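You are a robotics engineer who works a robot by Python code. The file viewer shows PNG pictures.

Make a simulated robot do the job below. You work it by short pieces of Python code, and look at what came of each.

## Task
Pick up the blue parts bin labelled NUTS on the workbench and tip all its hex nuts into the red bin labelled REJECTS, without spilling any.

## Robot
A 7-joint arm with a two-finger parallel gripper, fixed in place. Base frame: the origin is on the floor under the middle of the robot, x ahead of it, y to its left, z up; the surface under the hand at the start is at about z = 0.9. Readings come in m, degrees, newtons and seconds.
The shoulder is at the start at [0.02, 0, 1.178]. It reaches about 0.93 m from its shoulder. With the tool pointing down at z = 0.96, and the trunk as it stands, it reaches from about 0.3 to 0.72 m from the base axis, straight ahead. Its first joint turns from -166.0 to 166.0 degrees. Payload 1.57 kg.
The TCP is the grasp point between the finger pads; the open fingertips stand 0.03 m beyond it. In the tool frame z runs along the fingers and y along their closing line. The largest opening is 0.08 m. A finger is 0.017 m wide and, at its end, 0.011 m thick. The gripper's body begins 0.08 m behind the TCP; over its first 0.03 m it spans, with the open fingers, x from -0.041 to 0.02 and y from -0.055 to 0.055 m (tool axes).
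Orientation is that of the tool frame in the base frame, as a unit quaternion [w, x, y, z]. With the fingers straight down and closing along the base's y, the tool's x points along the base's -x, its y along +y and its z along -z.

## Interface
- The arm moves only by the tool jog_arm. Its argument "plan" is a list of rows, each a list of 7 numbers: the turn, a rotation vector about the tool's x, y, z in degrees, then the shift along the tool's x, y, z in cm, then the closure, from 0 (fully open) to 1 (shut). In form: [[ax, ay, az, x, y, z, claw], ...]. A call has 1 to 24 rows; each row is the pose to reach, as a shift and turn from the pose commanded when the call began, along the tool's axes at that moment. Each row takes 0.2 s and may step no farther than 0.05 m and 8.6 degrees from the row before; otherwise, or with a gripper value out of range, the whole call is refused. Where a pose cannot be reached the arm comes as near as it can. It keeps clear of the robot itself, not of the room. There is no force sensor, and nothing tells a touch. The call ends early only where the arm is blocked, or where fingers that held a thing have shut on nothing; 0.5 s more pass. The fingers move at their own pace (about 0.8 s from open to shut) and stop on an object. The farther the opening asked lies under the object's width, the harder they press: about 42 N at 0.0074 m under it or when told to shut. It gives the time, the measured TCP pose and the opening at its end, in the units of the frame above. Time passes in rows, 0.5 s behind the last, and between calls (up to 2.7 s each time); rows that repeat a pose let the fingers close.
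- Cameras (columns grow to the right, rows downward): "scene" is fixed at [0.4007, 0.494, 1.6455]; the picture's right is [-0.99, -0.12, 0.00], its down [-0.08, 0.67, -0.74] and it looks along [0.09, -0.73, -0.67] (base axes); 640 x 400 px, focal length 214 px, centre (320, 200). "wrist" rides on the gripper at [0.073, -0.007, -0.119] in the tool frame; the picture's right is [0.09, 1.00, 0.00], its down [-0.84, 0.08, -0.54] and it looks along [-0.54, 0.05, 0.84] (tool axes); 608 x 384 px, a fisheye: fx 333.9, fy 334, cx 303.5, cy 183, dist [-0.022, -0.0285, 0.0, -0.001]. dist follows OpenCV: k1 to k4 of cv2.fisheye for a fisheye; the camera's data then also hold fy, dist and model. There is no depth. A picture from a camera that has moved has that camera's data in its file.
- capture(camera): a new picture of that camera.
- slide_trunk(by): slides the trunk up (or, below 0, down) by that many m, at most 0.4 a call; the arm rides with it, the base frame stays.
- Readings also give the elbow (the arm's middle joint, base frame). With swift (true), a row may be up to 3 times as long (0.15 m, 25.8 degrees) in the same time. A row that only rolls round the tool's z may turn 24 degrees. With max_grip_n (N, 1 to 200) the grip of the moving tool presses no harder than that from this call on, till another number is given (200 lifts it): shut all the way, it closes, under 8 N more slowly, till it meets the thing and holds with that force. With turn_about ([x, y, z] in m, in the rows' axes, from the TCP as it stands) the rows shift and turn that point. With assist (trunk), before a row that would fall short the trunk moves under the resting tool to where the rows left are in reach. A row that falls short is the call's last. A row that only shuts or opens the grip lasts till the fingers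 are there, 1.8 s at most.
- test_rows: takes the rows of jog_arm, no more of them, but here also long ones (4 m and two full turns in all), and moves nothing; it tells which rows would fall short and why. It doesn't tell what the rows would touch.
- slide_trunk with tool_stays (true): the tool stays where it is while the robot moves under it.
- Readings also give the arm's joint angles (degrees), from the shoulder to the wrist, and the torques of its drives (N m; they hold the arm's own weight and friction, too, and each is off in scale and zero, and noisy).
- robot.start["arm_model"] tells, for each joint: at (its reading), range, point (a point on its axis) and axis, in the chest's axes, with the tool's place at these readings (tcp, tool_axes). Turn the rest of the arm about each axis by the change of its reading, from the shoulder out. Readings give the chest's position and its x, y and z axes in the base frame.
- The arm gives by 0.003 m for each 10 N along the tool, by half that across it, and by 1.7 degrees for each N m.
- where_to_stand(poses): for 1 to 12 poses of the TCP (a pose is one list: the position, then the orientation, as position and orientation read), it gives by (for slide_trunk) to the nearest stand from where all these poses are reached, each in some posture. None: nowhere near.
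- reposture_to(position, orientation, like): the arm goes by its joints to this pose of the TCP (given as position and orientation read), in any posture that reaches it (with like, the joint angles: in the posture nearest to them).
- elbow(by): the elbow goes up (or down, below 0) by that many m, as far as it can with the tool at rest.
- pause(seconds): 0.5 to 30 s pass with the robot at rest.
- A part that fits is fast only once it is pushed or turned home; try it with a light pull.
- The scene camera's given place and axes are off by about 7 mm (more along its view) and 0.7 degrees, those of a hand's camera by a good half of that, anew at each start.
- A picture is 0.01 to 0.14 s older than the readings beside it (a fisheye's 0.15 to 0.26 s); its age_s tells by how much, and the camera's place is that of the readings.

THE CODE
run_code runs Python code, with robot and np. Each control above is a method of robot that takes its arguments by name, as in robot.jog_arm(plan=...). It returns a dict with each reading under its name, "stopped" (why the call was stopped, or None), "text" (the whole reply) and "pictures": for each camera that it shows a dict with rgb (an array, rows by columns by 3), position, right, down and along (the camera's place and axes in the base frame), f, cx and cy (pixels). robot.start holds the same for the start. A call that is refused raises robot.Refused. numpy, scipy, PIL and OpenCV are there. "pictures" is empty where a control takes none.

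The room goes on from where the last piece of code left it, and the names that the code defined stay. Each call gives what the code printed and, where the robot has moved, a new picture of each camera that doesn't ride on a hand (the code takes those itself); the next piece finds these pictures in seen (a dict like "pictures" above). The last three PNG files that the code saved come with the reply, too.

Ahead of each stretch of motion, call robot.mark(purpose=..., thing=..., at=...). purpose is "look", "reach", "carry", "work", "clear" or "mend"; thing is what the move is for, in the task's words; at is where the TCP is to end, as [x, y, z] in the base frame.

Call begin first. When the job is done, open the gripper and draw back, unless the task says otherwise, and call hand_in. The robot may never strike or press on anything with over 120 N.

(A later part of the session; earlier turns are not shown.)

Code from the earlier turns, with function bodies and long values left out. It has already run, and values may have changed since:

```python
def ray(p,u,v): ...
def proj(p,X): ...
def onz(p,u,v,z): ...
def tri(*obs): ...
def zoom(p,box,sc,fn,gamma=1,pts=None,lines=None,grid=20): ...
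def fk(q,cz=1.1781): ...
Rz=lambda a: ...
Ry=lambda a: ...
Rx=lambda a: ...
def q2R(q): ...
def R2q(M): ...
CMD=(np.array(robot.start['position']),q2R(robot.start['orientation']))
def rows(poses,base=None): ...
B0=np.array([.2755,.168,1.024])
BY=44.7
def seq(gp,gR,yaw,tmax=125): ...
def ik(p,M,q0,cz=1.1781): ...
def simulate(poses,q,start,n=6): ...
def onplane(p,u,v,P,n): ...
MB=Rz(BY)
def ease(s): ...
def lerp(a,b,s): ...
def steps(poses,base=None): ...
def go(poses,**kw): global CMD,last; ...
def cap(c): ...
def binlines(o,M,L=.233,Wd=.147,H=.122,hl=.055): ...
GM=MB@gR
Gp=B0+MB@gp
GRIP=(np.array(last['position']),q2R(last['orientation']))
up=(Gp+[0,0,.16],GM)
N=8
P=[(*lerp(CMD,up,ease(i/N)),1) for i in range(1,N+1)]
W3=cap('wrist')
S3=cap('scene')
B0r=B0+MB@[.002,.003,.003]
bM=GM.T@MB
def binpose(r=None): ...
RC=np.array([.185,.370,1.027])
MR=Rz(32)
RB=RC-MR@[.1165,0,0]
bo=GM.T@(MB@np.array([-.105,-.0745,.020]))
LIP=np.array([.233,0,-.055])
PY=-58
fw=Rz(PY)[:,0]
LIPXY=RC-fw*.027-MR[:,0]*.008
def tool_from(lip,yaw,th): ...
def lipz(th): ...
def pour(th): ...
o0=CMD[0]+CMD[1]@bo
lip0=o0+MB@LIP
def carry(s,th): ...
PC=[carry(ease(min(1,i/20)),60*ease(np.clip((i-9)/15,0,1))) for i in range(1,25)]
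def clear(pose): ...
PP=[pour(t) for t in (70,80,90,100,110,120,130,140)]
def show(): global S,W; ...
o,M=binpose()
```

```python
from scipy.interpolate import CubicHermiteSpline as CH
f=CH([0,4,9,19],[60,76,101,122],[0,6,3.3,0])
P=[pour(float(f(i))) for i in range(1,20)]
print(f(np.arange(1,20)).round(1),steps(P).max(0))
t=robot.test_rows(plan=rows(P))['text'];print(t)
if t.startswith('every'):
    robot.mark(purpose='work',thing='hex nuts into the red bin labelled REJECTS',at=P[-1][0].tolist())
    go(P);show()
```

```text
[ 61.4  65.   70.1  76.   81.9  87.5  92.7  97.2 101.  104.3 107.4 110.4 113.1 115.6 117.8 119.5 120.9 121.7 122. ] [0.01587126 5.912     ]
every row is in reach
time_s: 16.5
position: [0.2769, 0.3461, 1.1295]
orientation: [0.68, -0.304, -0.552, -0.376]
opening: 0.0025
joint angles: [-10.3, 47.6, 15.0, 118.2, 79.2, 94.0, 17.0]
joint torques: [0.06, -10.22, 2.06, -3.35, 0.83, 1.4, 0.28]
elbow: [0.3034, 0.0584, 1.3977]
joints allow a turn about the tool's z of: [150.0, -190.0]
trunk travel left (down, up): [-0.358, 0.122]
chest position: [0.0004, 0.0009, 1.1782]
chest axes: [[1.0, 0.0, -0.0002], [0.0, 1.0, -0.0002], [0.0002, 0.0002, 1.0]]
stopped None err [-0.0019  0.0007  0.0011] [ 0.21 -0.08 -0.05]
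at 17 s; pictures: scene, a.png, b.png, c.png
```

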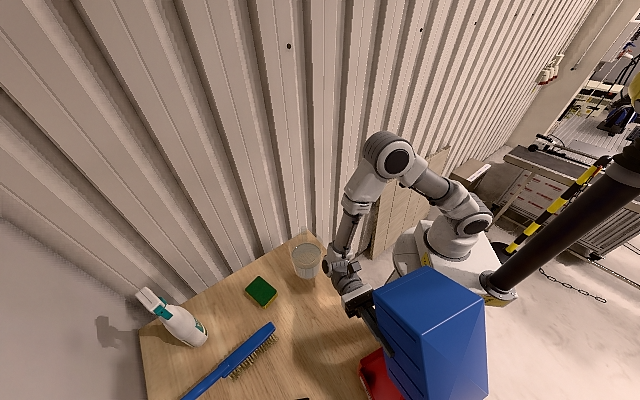

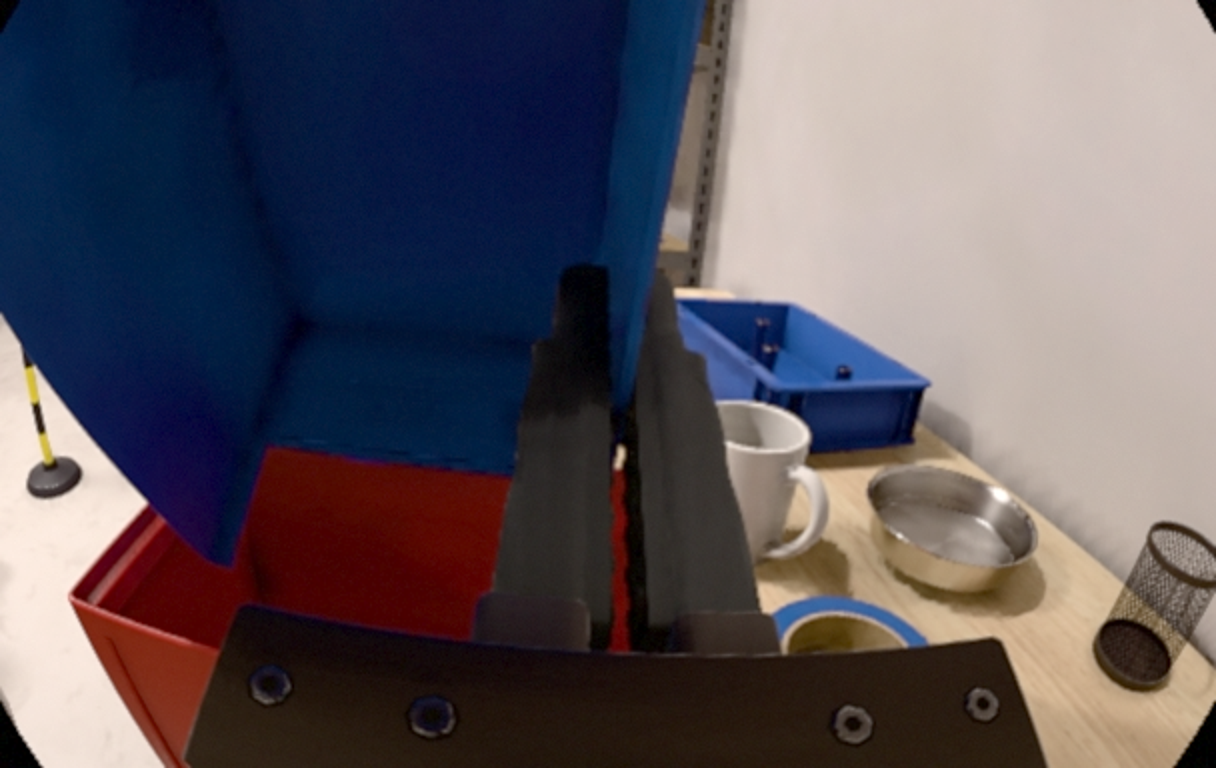

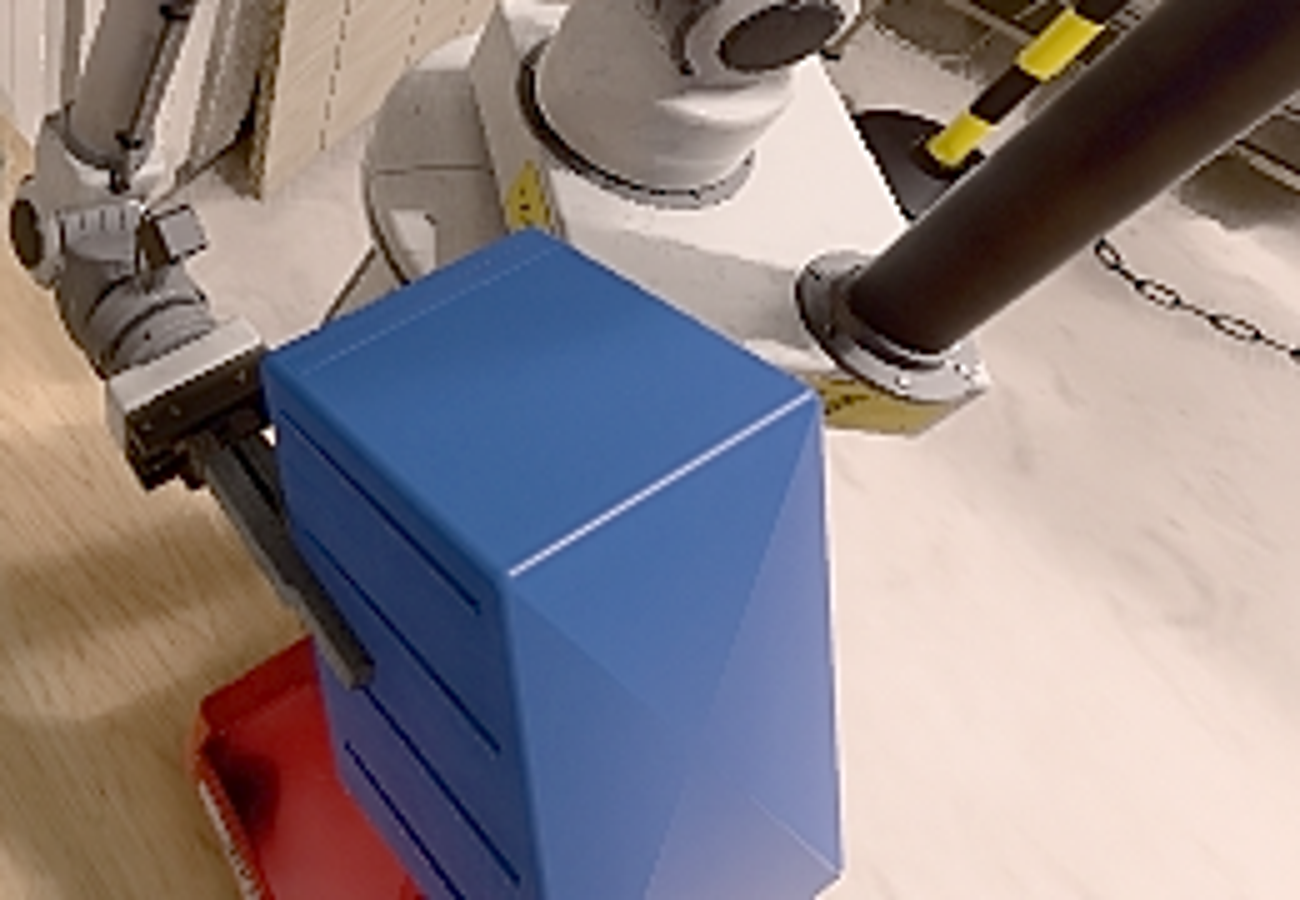

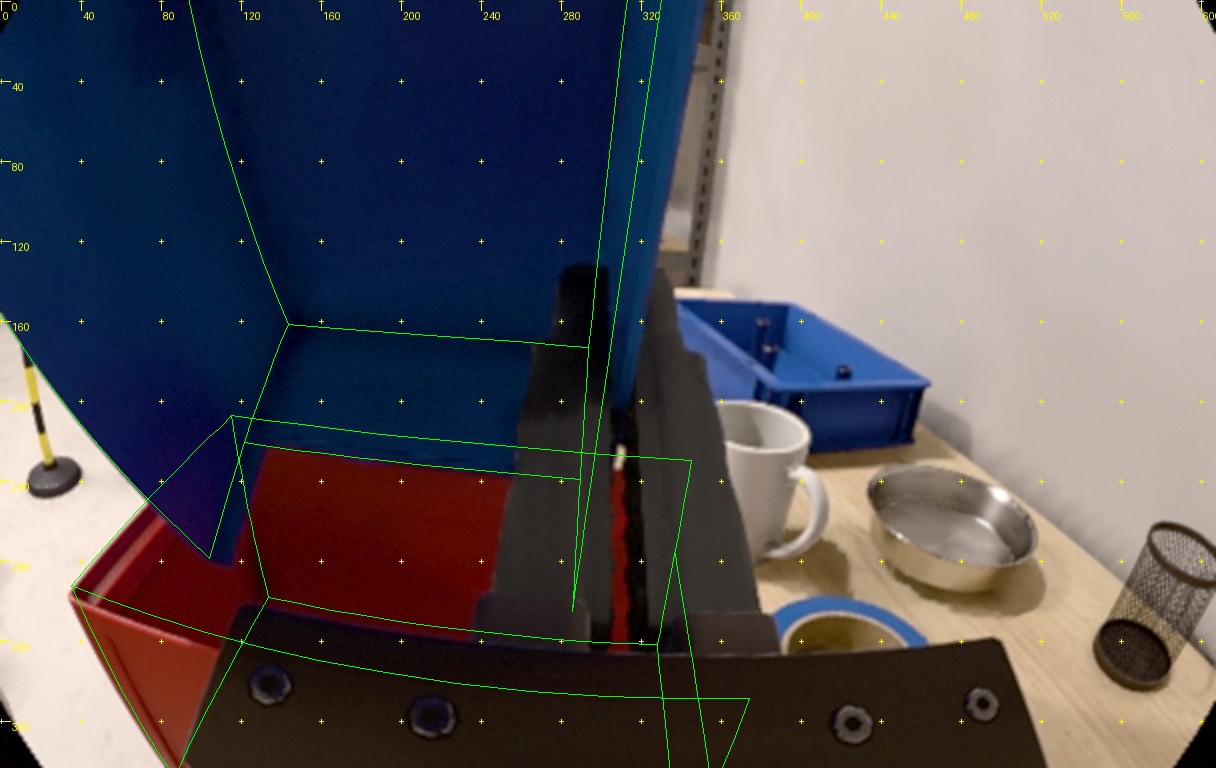

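```python
def back(t):
    th=122*(1-np.clip(t/.9,0,1))**1.25
    x=np.clip((t-.1)/.9,0,1);s=1-(x*x/(.6) if x<.3 else x-.15)/.85
    xy=lip0[:2]+(LIPXY[:2]-lip0[:2])*s
    z=lipz(122)+(lip0[2]-lipz(122))*(1-(1-min(1,t/.7))**2)
    return tool_from(np.array([*xy,z]),BY+(PY-BY)*s,th)
ts=np.linspace(0,1,301);dn=[back(t) for t in ts];cum=np.cumsum(steps(dn)[:,1])
v=np.ones(24);v[:3]=[.2,.55,.85];v[-3:]=[.85,.55,.2]
P=[back(np.interp(a,cum,ts)) for a in np.cumsum(v)/v.sum()*cum[-1]]
cl=[float(clear(p)) for p in P]
print(cum[-1],steps(P).max(0),cl)
t=robot.test_rows(plan=rows(P))['text'];print(t)
simulate(P[1::2],np.array(last['joint angles']),CMD,2)
if t.startswith('every') and min(cl)>.02 and steps(P).max(0)[1]<8.55:
    robot.mark(purpose='carry',thing='blue parts bin labelled NUTS',at=Gp.tolist())
    go(P);show();zoom(S,(280,220,500,400),6,'b.png',.7,grid=0)
```

```text
172.8307599490718 [0.03009155 8.15074174] [0.031, 0.031, 0.032, 0.043, 0.05, 0.051, 0.049, 0.048, 0.047, 0.046, 0.047, 0.047, 0.043, 0.039, 0.038, 0.036, 0.034, 0.035, 0.036, 0.035, 0.032, 0.033, 0.04, 0.043]
every row is in reach
[-12.  41.  14. 120.  80.  90.  21.] e0.00 tcp [0.27 0.35 1.15] wr [0.39 0.16 1.12] el [0.27 0.06 1.43]
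[-16.  26.  14. 120.  79.  79.  35.] e0.00 tcp [0.26 0.38 1.19] wr [0.38 0.19 1.22] el [0.2  0.06 1.49]
[-24.  19.  13. 112.  67.  71.  53.] e0.01 tcp [0.25 0.41 1.22] wr [0.37 0.25 1.31] el [0.15 0.07 1.51]
[-32.  20.  13.  99.  50.  71.  69.] e0.01 tcp [0.24 0.44 1.23] wr [0.36 0.31 1.38] el [0.14 0.09 1.51]
[-40.  23.  12.  87.  35.  76.  77.] e0.00 tcp [0.24 0.46 1.24] wr [0.35 0.38 1.42] el [0.15 0.12 1.5 ]
[-47.  25.  12.  80.  22.  80.  77.] e0.00 tcp [0.23 0.46 1.24] wr [0.32 0.42 1.44] el [0.14 0.14 1.49]
[-52.  24.  12.  81.  10.  80.  74.] e0.00 tcp [0.22 0.46 1.23] wr [0.28 0.44 1.45] el [0.12 0.14 1.49]
[-55.  19.  12.  89.  -1.  74.  68.] e0.00 tcp [0.22 0.44 1.21] wr [0.23 0.44 1.44] el [0.1  0.13 1.51]
[-56.  13.  13. 102. -10.  62.  61.] e0.00 tcp [0.22 0.4  1.19] wr [0.19 0.4  1.42] el [0.08 0.1  1.52]
[-53.   5.  12. 116. -16.  47.  50.] e0.00 tcp [0.24 0.36 1.17] wr [0.18 0.34 1.39] el [0.05 0.06 1.53]
[-47.  -0.   6. 124.  -9.  37.  21.] e0.01 tcp [0.28 0.32 1.16] wr [0.22 0.27 1.38] el [0.04 0.03 1.54]
[-44.  -1.   3. 125.  -2.  36.   4.] e0.01 tcp [0.3  0.3  1.16] wr [0.24 0.24 1.38] el [0.04 0.02 1.54]
time_s: 21.8
position: [0.2958, 0.298, 1.1638]
orientation: [0.159, -0.372, 0.912, 0.067]
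opening: 0.0025
joint angles: [-41.5, -1.0, 6.1, 125.1, -1.3, 35.9, 4.1]
joint torques: [-0.3, -5.6, -0.15, -10.88, -0.46, -0.37, -0.09]
elbow: [0.0405, 0.0217, 1.5377]
joints allow a turn about the tool's z of: [160.0, -170.0]
trunk travel left (down, up): [-0.358, 0.122]
chest position: [0.0003, 0.0009, 1.1782]
chest axes: [[1.0, 0.0, -0.0001], [0.0, 1.0, -0.0001], [0.0001, 0.0001, 1.0]]
stopped None err [-0.0018  0.0002 -0.0002] [-0.12  0.13  0.34]
at 22 s; pictures: scene, a.png, c.png, b.png
```

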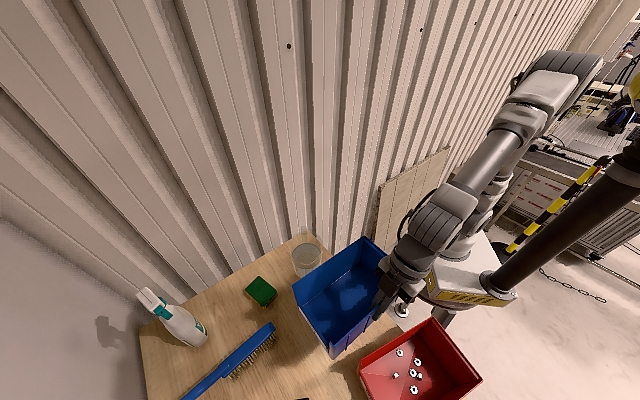

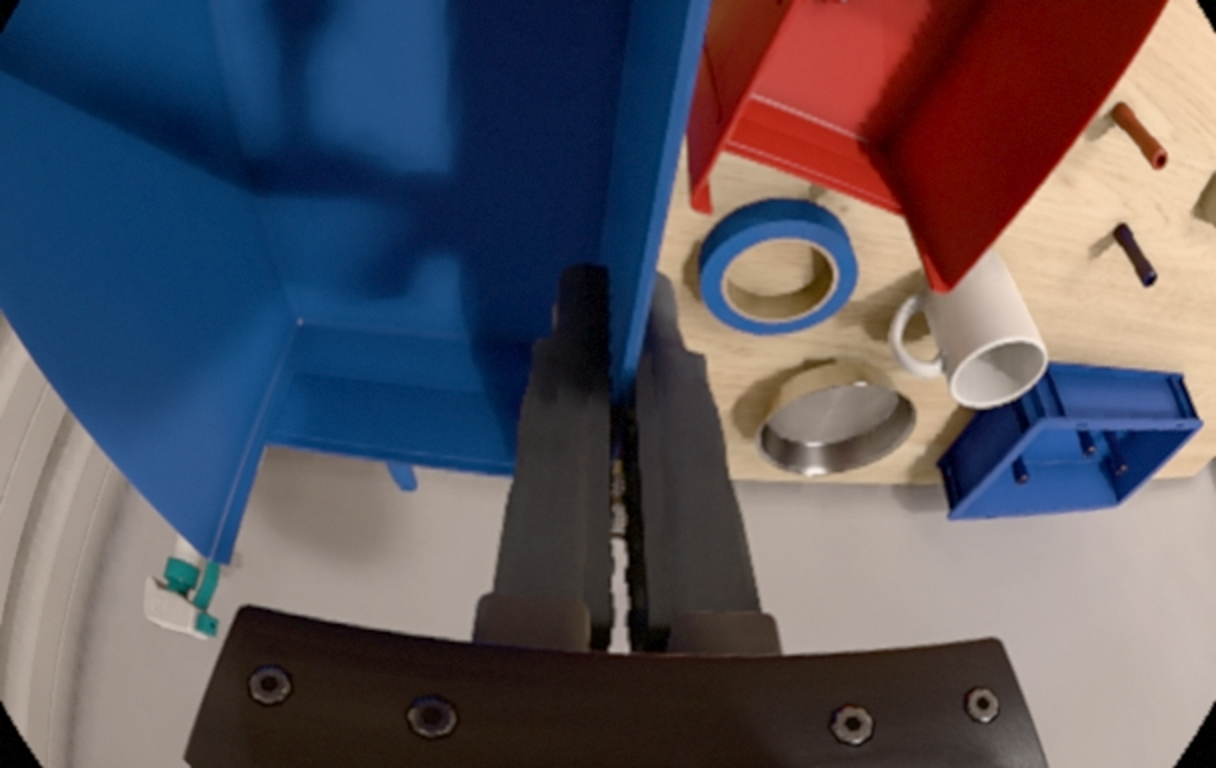

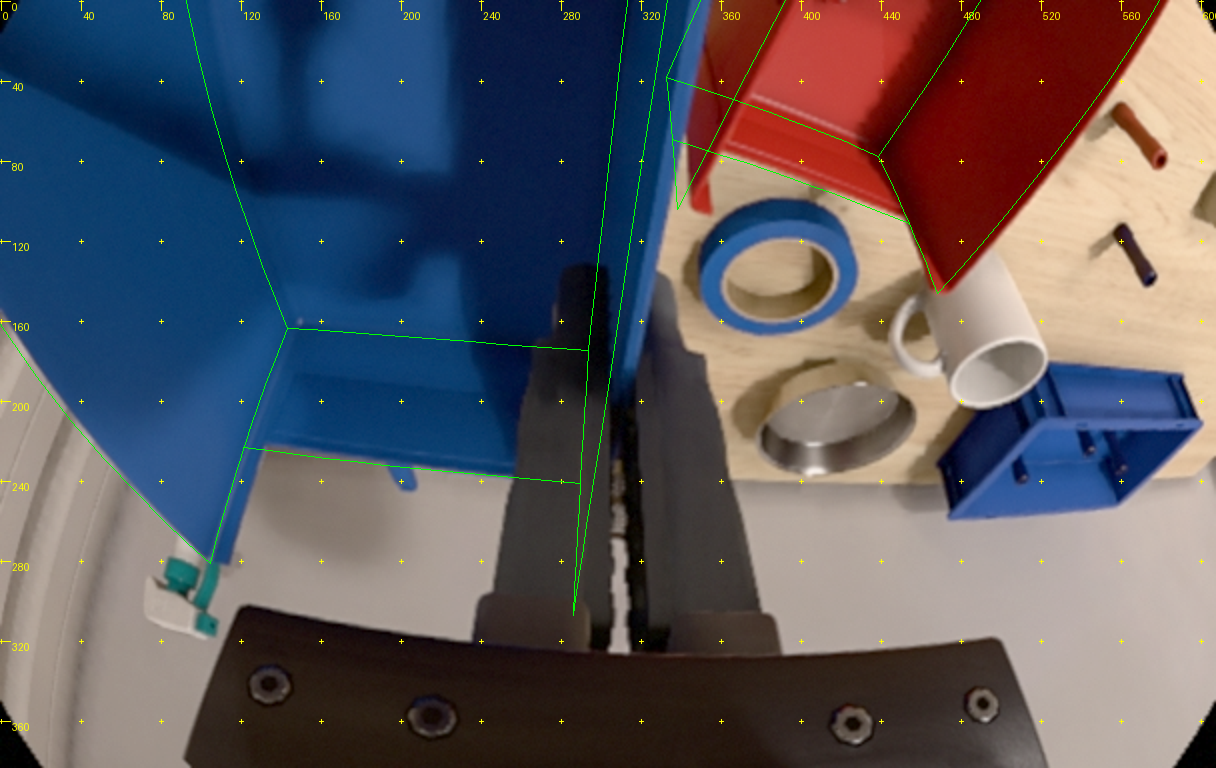

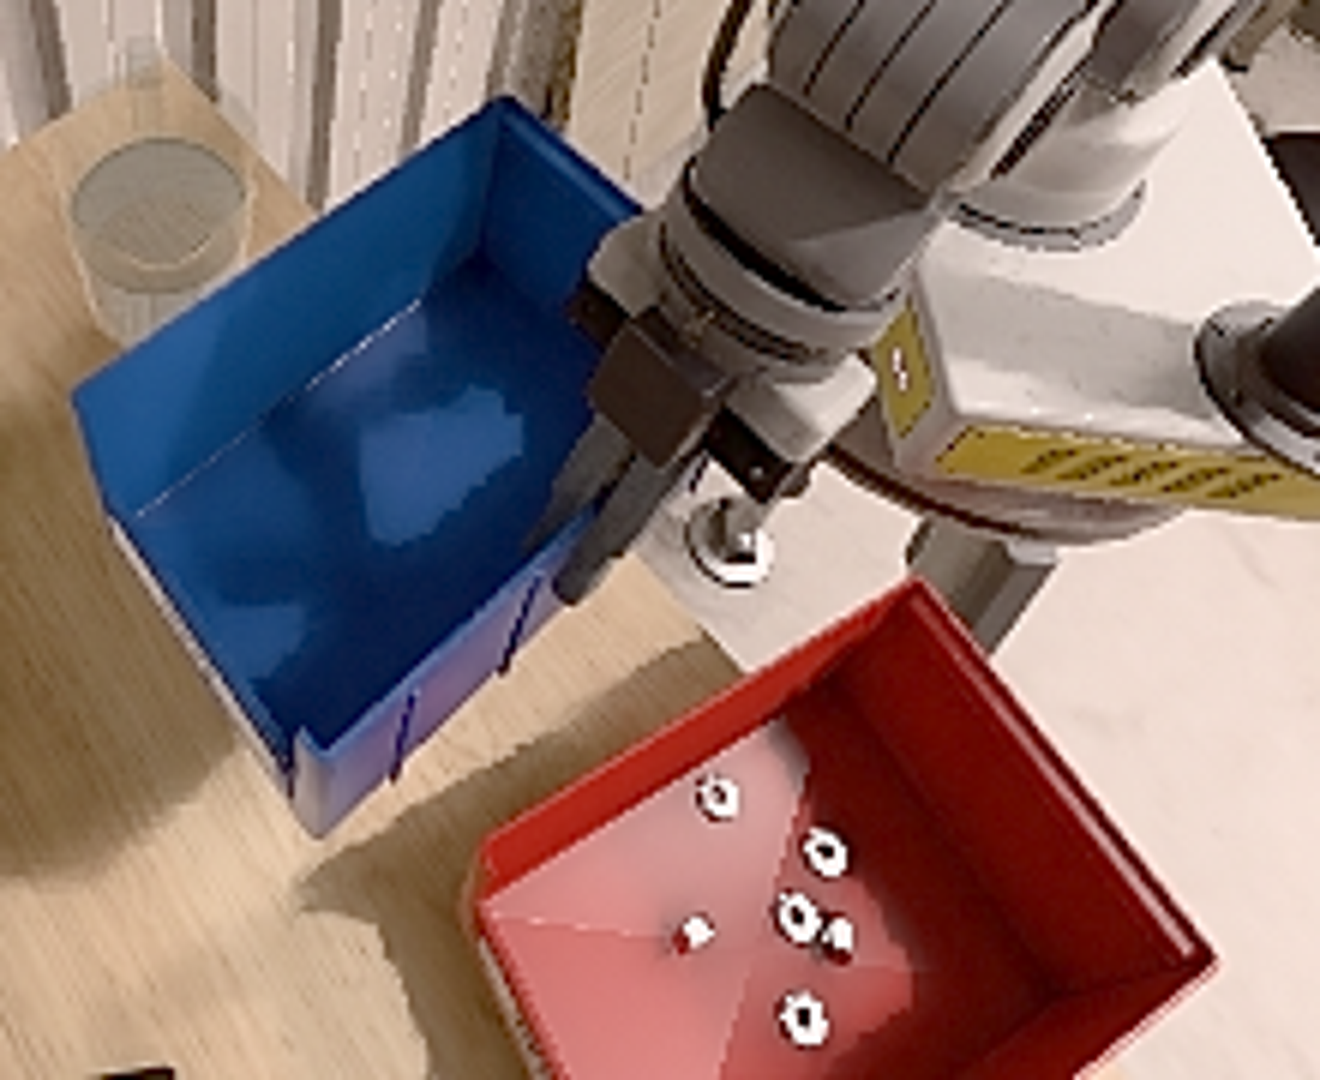

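```python
dnp=(Gp+[.001,0,.0015],GM)
N=9
P=[(*lerp(CMD,dnp,1-(1-ease(i/N))**1.3),1) for i in range(1,N+1)]
robot.mark(purpose='carry',thing='blue parts bin labelled NUTS',at=dnp[0].tolist())
go(P)
W=cap('wrist');S=cap('scene')
zoom(W,(0,0,608,384),2,'a.png',.7,grid=40)
zoom(S,(285,235,495,400),6,'b.png',.7)
```

```text
time_s: 24.4
position: [0.297, 0.2991, 1.0058]
orientation: [0.162, -0.378, 0.91, 0.059]
opening: 0.0025
joint angles: [-48.8, 18.8, -0.7, 134.6, -14.5, 6.9, 17.3]
joint torques: [0.05, -6.94, -0.28, -5.97, -0.18, -0.27, 0.01]
elbow: [0.1172, 0.1123, 1.507]
joints allow a turn about the tool's z of: [240.0, -250.0]
trunk travel left (down, up): [-0.358, 0.122]
chest position: [0.0001, 0.0008, 1.1781]
chest axes: [[1.0, 0.0, 0.0001], [0.0, 1.0, 0.0], [-0.0001, 0.0, 1.0]]
stopped None err [-0.0016  0.0013  0.0003] [ 0.72  0.17 -0.54]
at 24 s; pictures: scene, a.png, b.png
```

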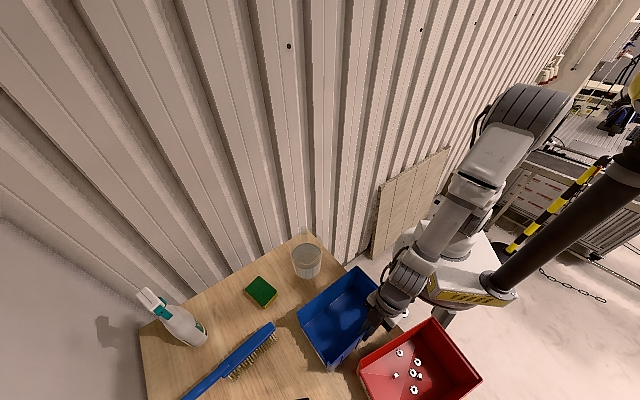

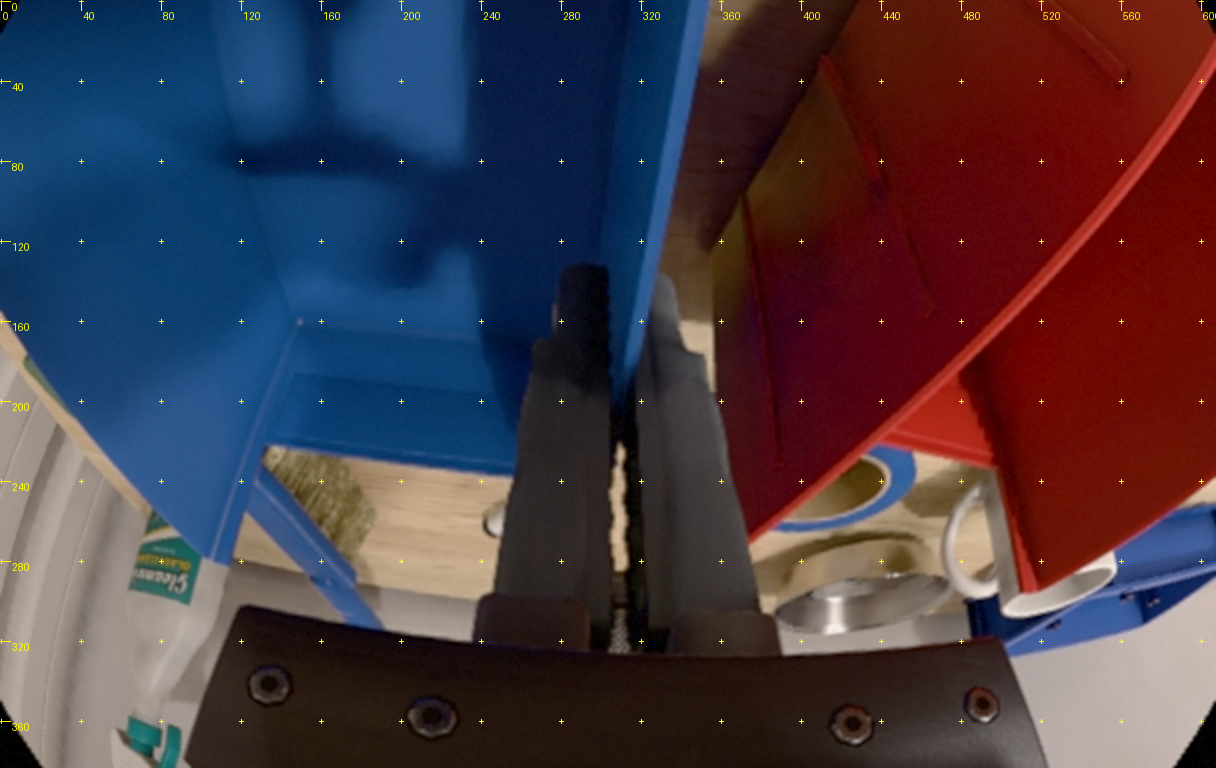

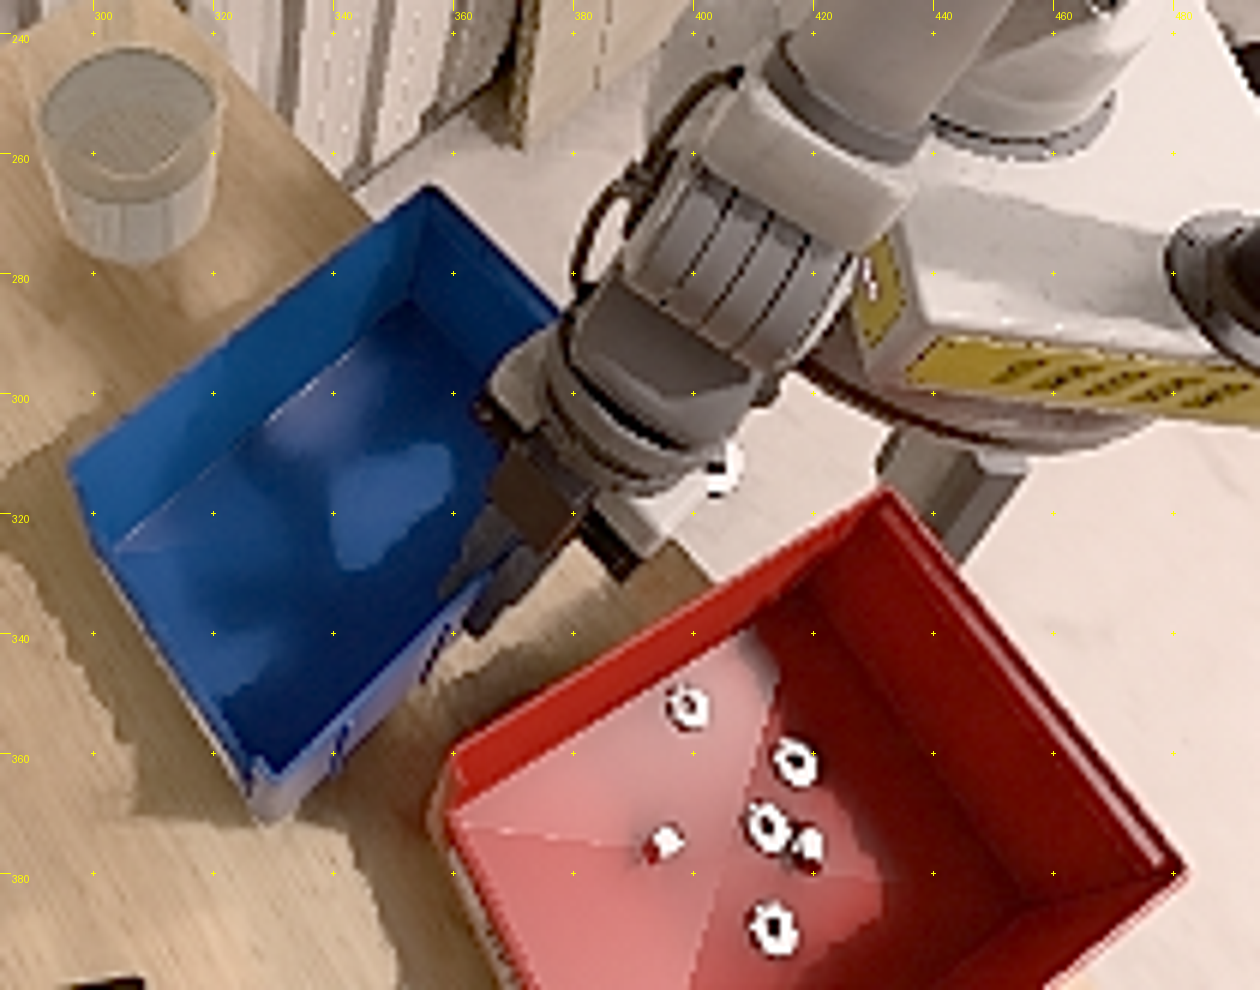

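```python
end=(CMD[0]+np.array([-.02,-.02,.2]),GM)
N=8
P=[(CMD[0],CMD[1],.65)]+[(*lerp(CMD,end,ease(i/N)),.65 if i<5 else 0) for i in range(1,N+1)]
robot.mark(purpose='clear',thing='blue parts bin labelled NUTS',at=end[0].tolist())
go(P)
W=cap('wrist');S=cap('scene')
zoom(W,(0,0,608,384),2,'a.png',.7,grid=0)
zoom(S,(285,235,495,400),6,'b.png',.7,grid=0)
```

```text
time_s: 27.1
position: [0.2783, 0.2783, 1.2054]
orientation: [0.158, -0.377, 0.91, 0.066]
opening: 0.0799
joint angles: [-36.5, -8.0, 10.1, 124.5, 1.2, 43.6, 1.1]
joint torques: [0.15, -3.42, -0.68, -8.58, 0.01, -0.33, -0.09]
elbow: [0.0032, -0.0028, 1.5413]
joints allow a turn about the tool's z of: [180.0, -180.0]
trunk travel left (down, up): [-0.358, 0.122]
chest position: [0.0002, 0.0008, 1.1782]
chest axes: [[1.0, 0.0, 0.0], [0.0, 1.0, 0.0], [0.0, 0.0, 1.0]]
stopped None err [-0.0003  0.0005 -0.0001] [-0.16  0.28 -0.28]
at 27 s; pictures: scene, a.png, b.png
```

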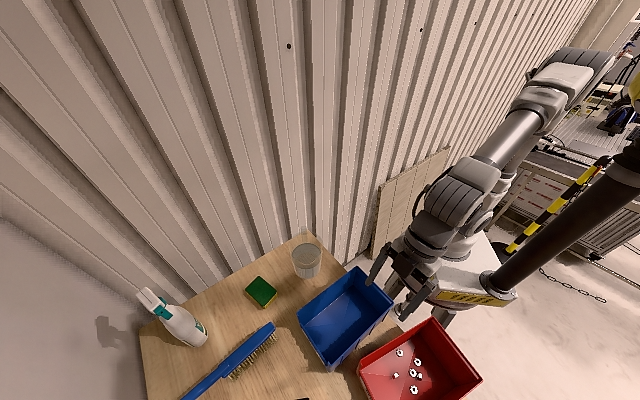

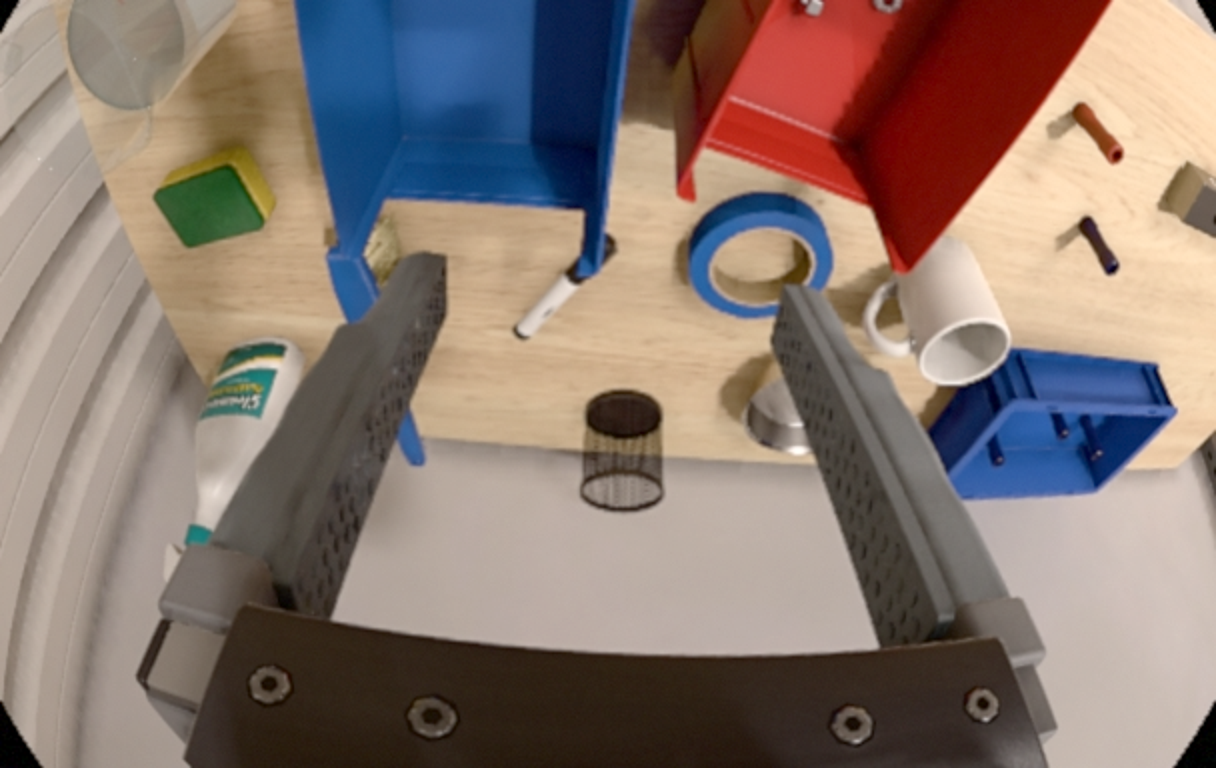

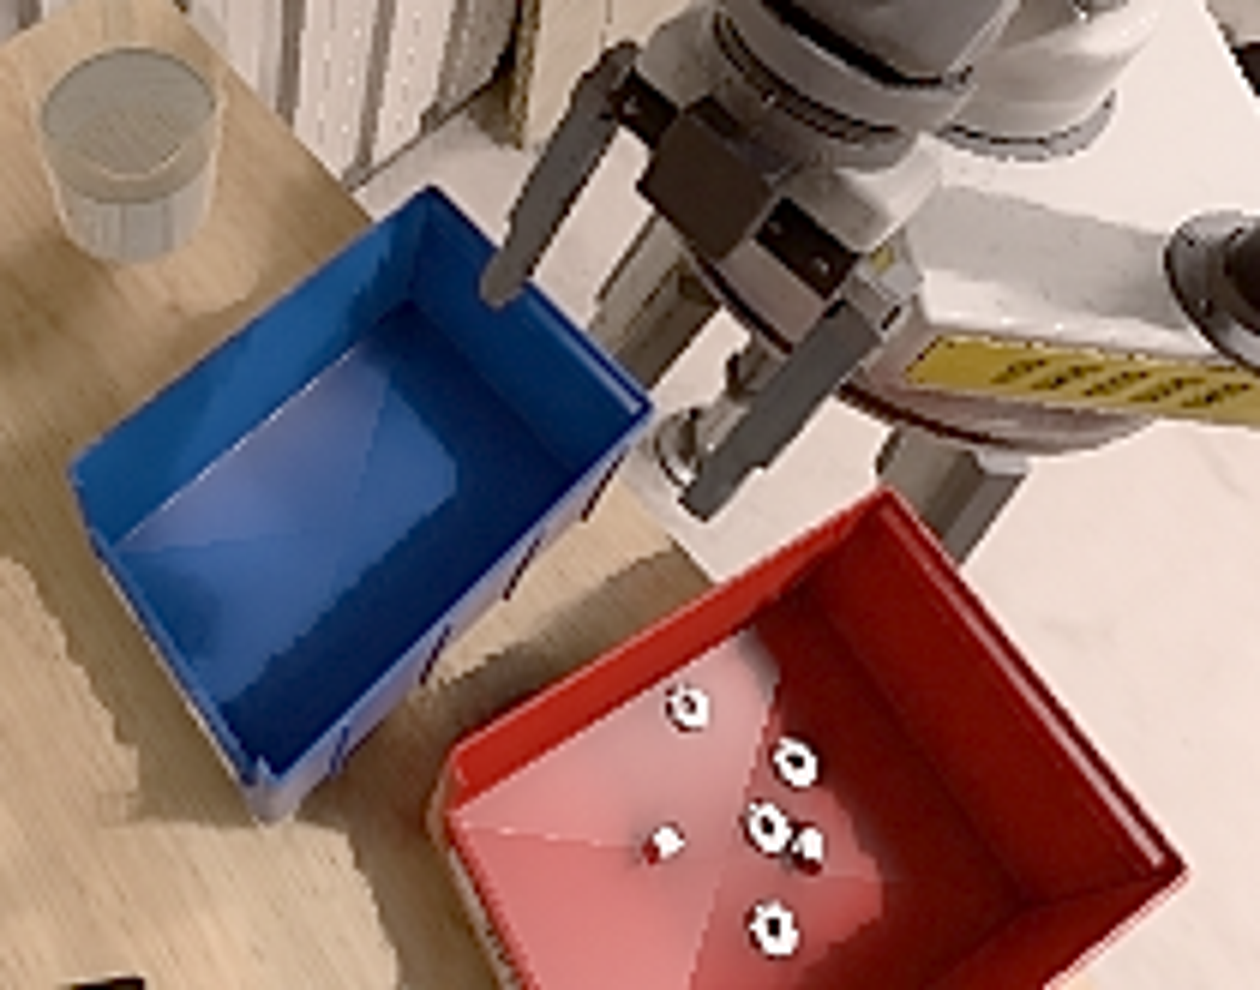

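Request:
hand_in()

```text
Handed in.
```

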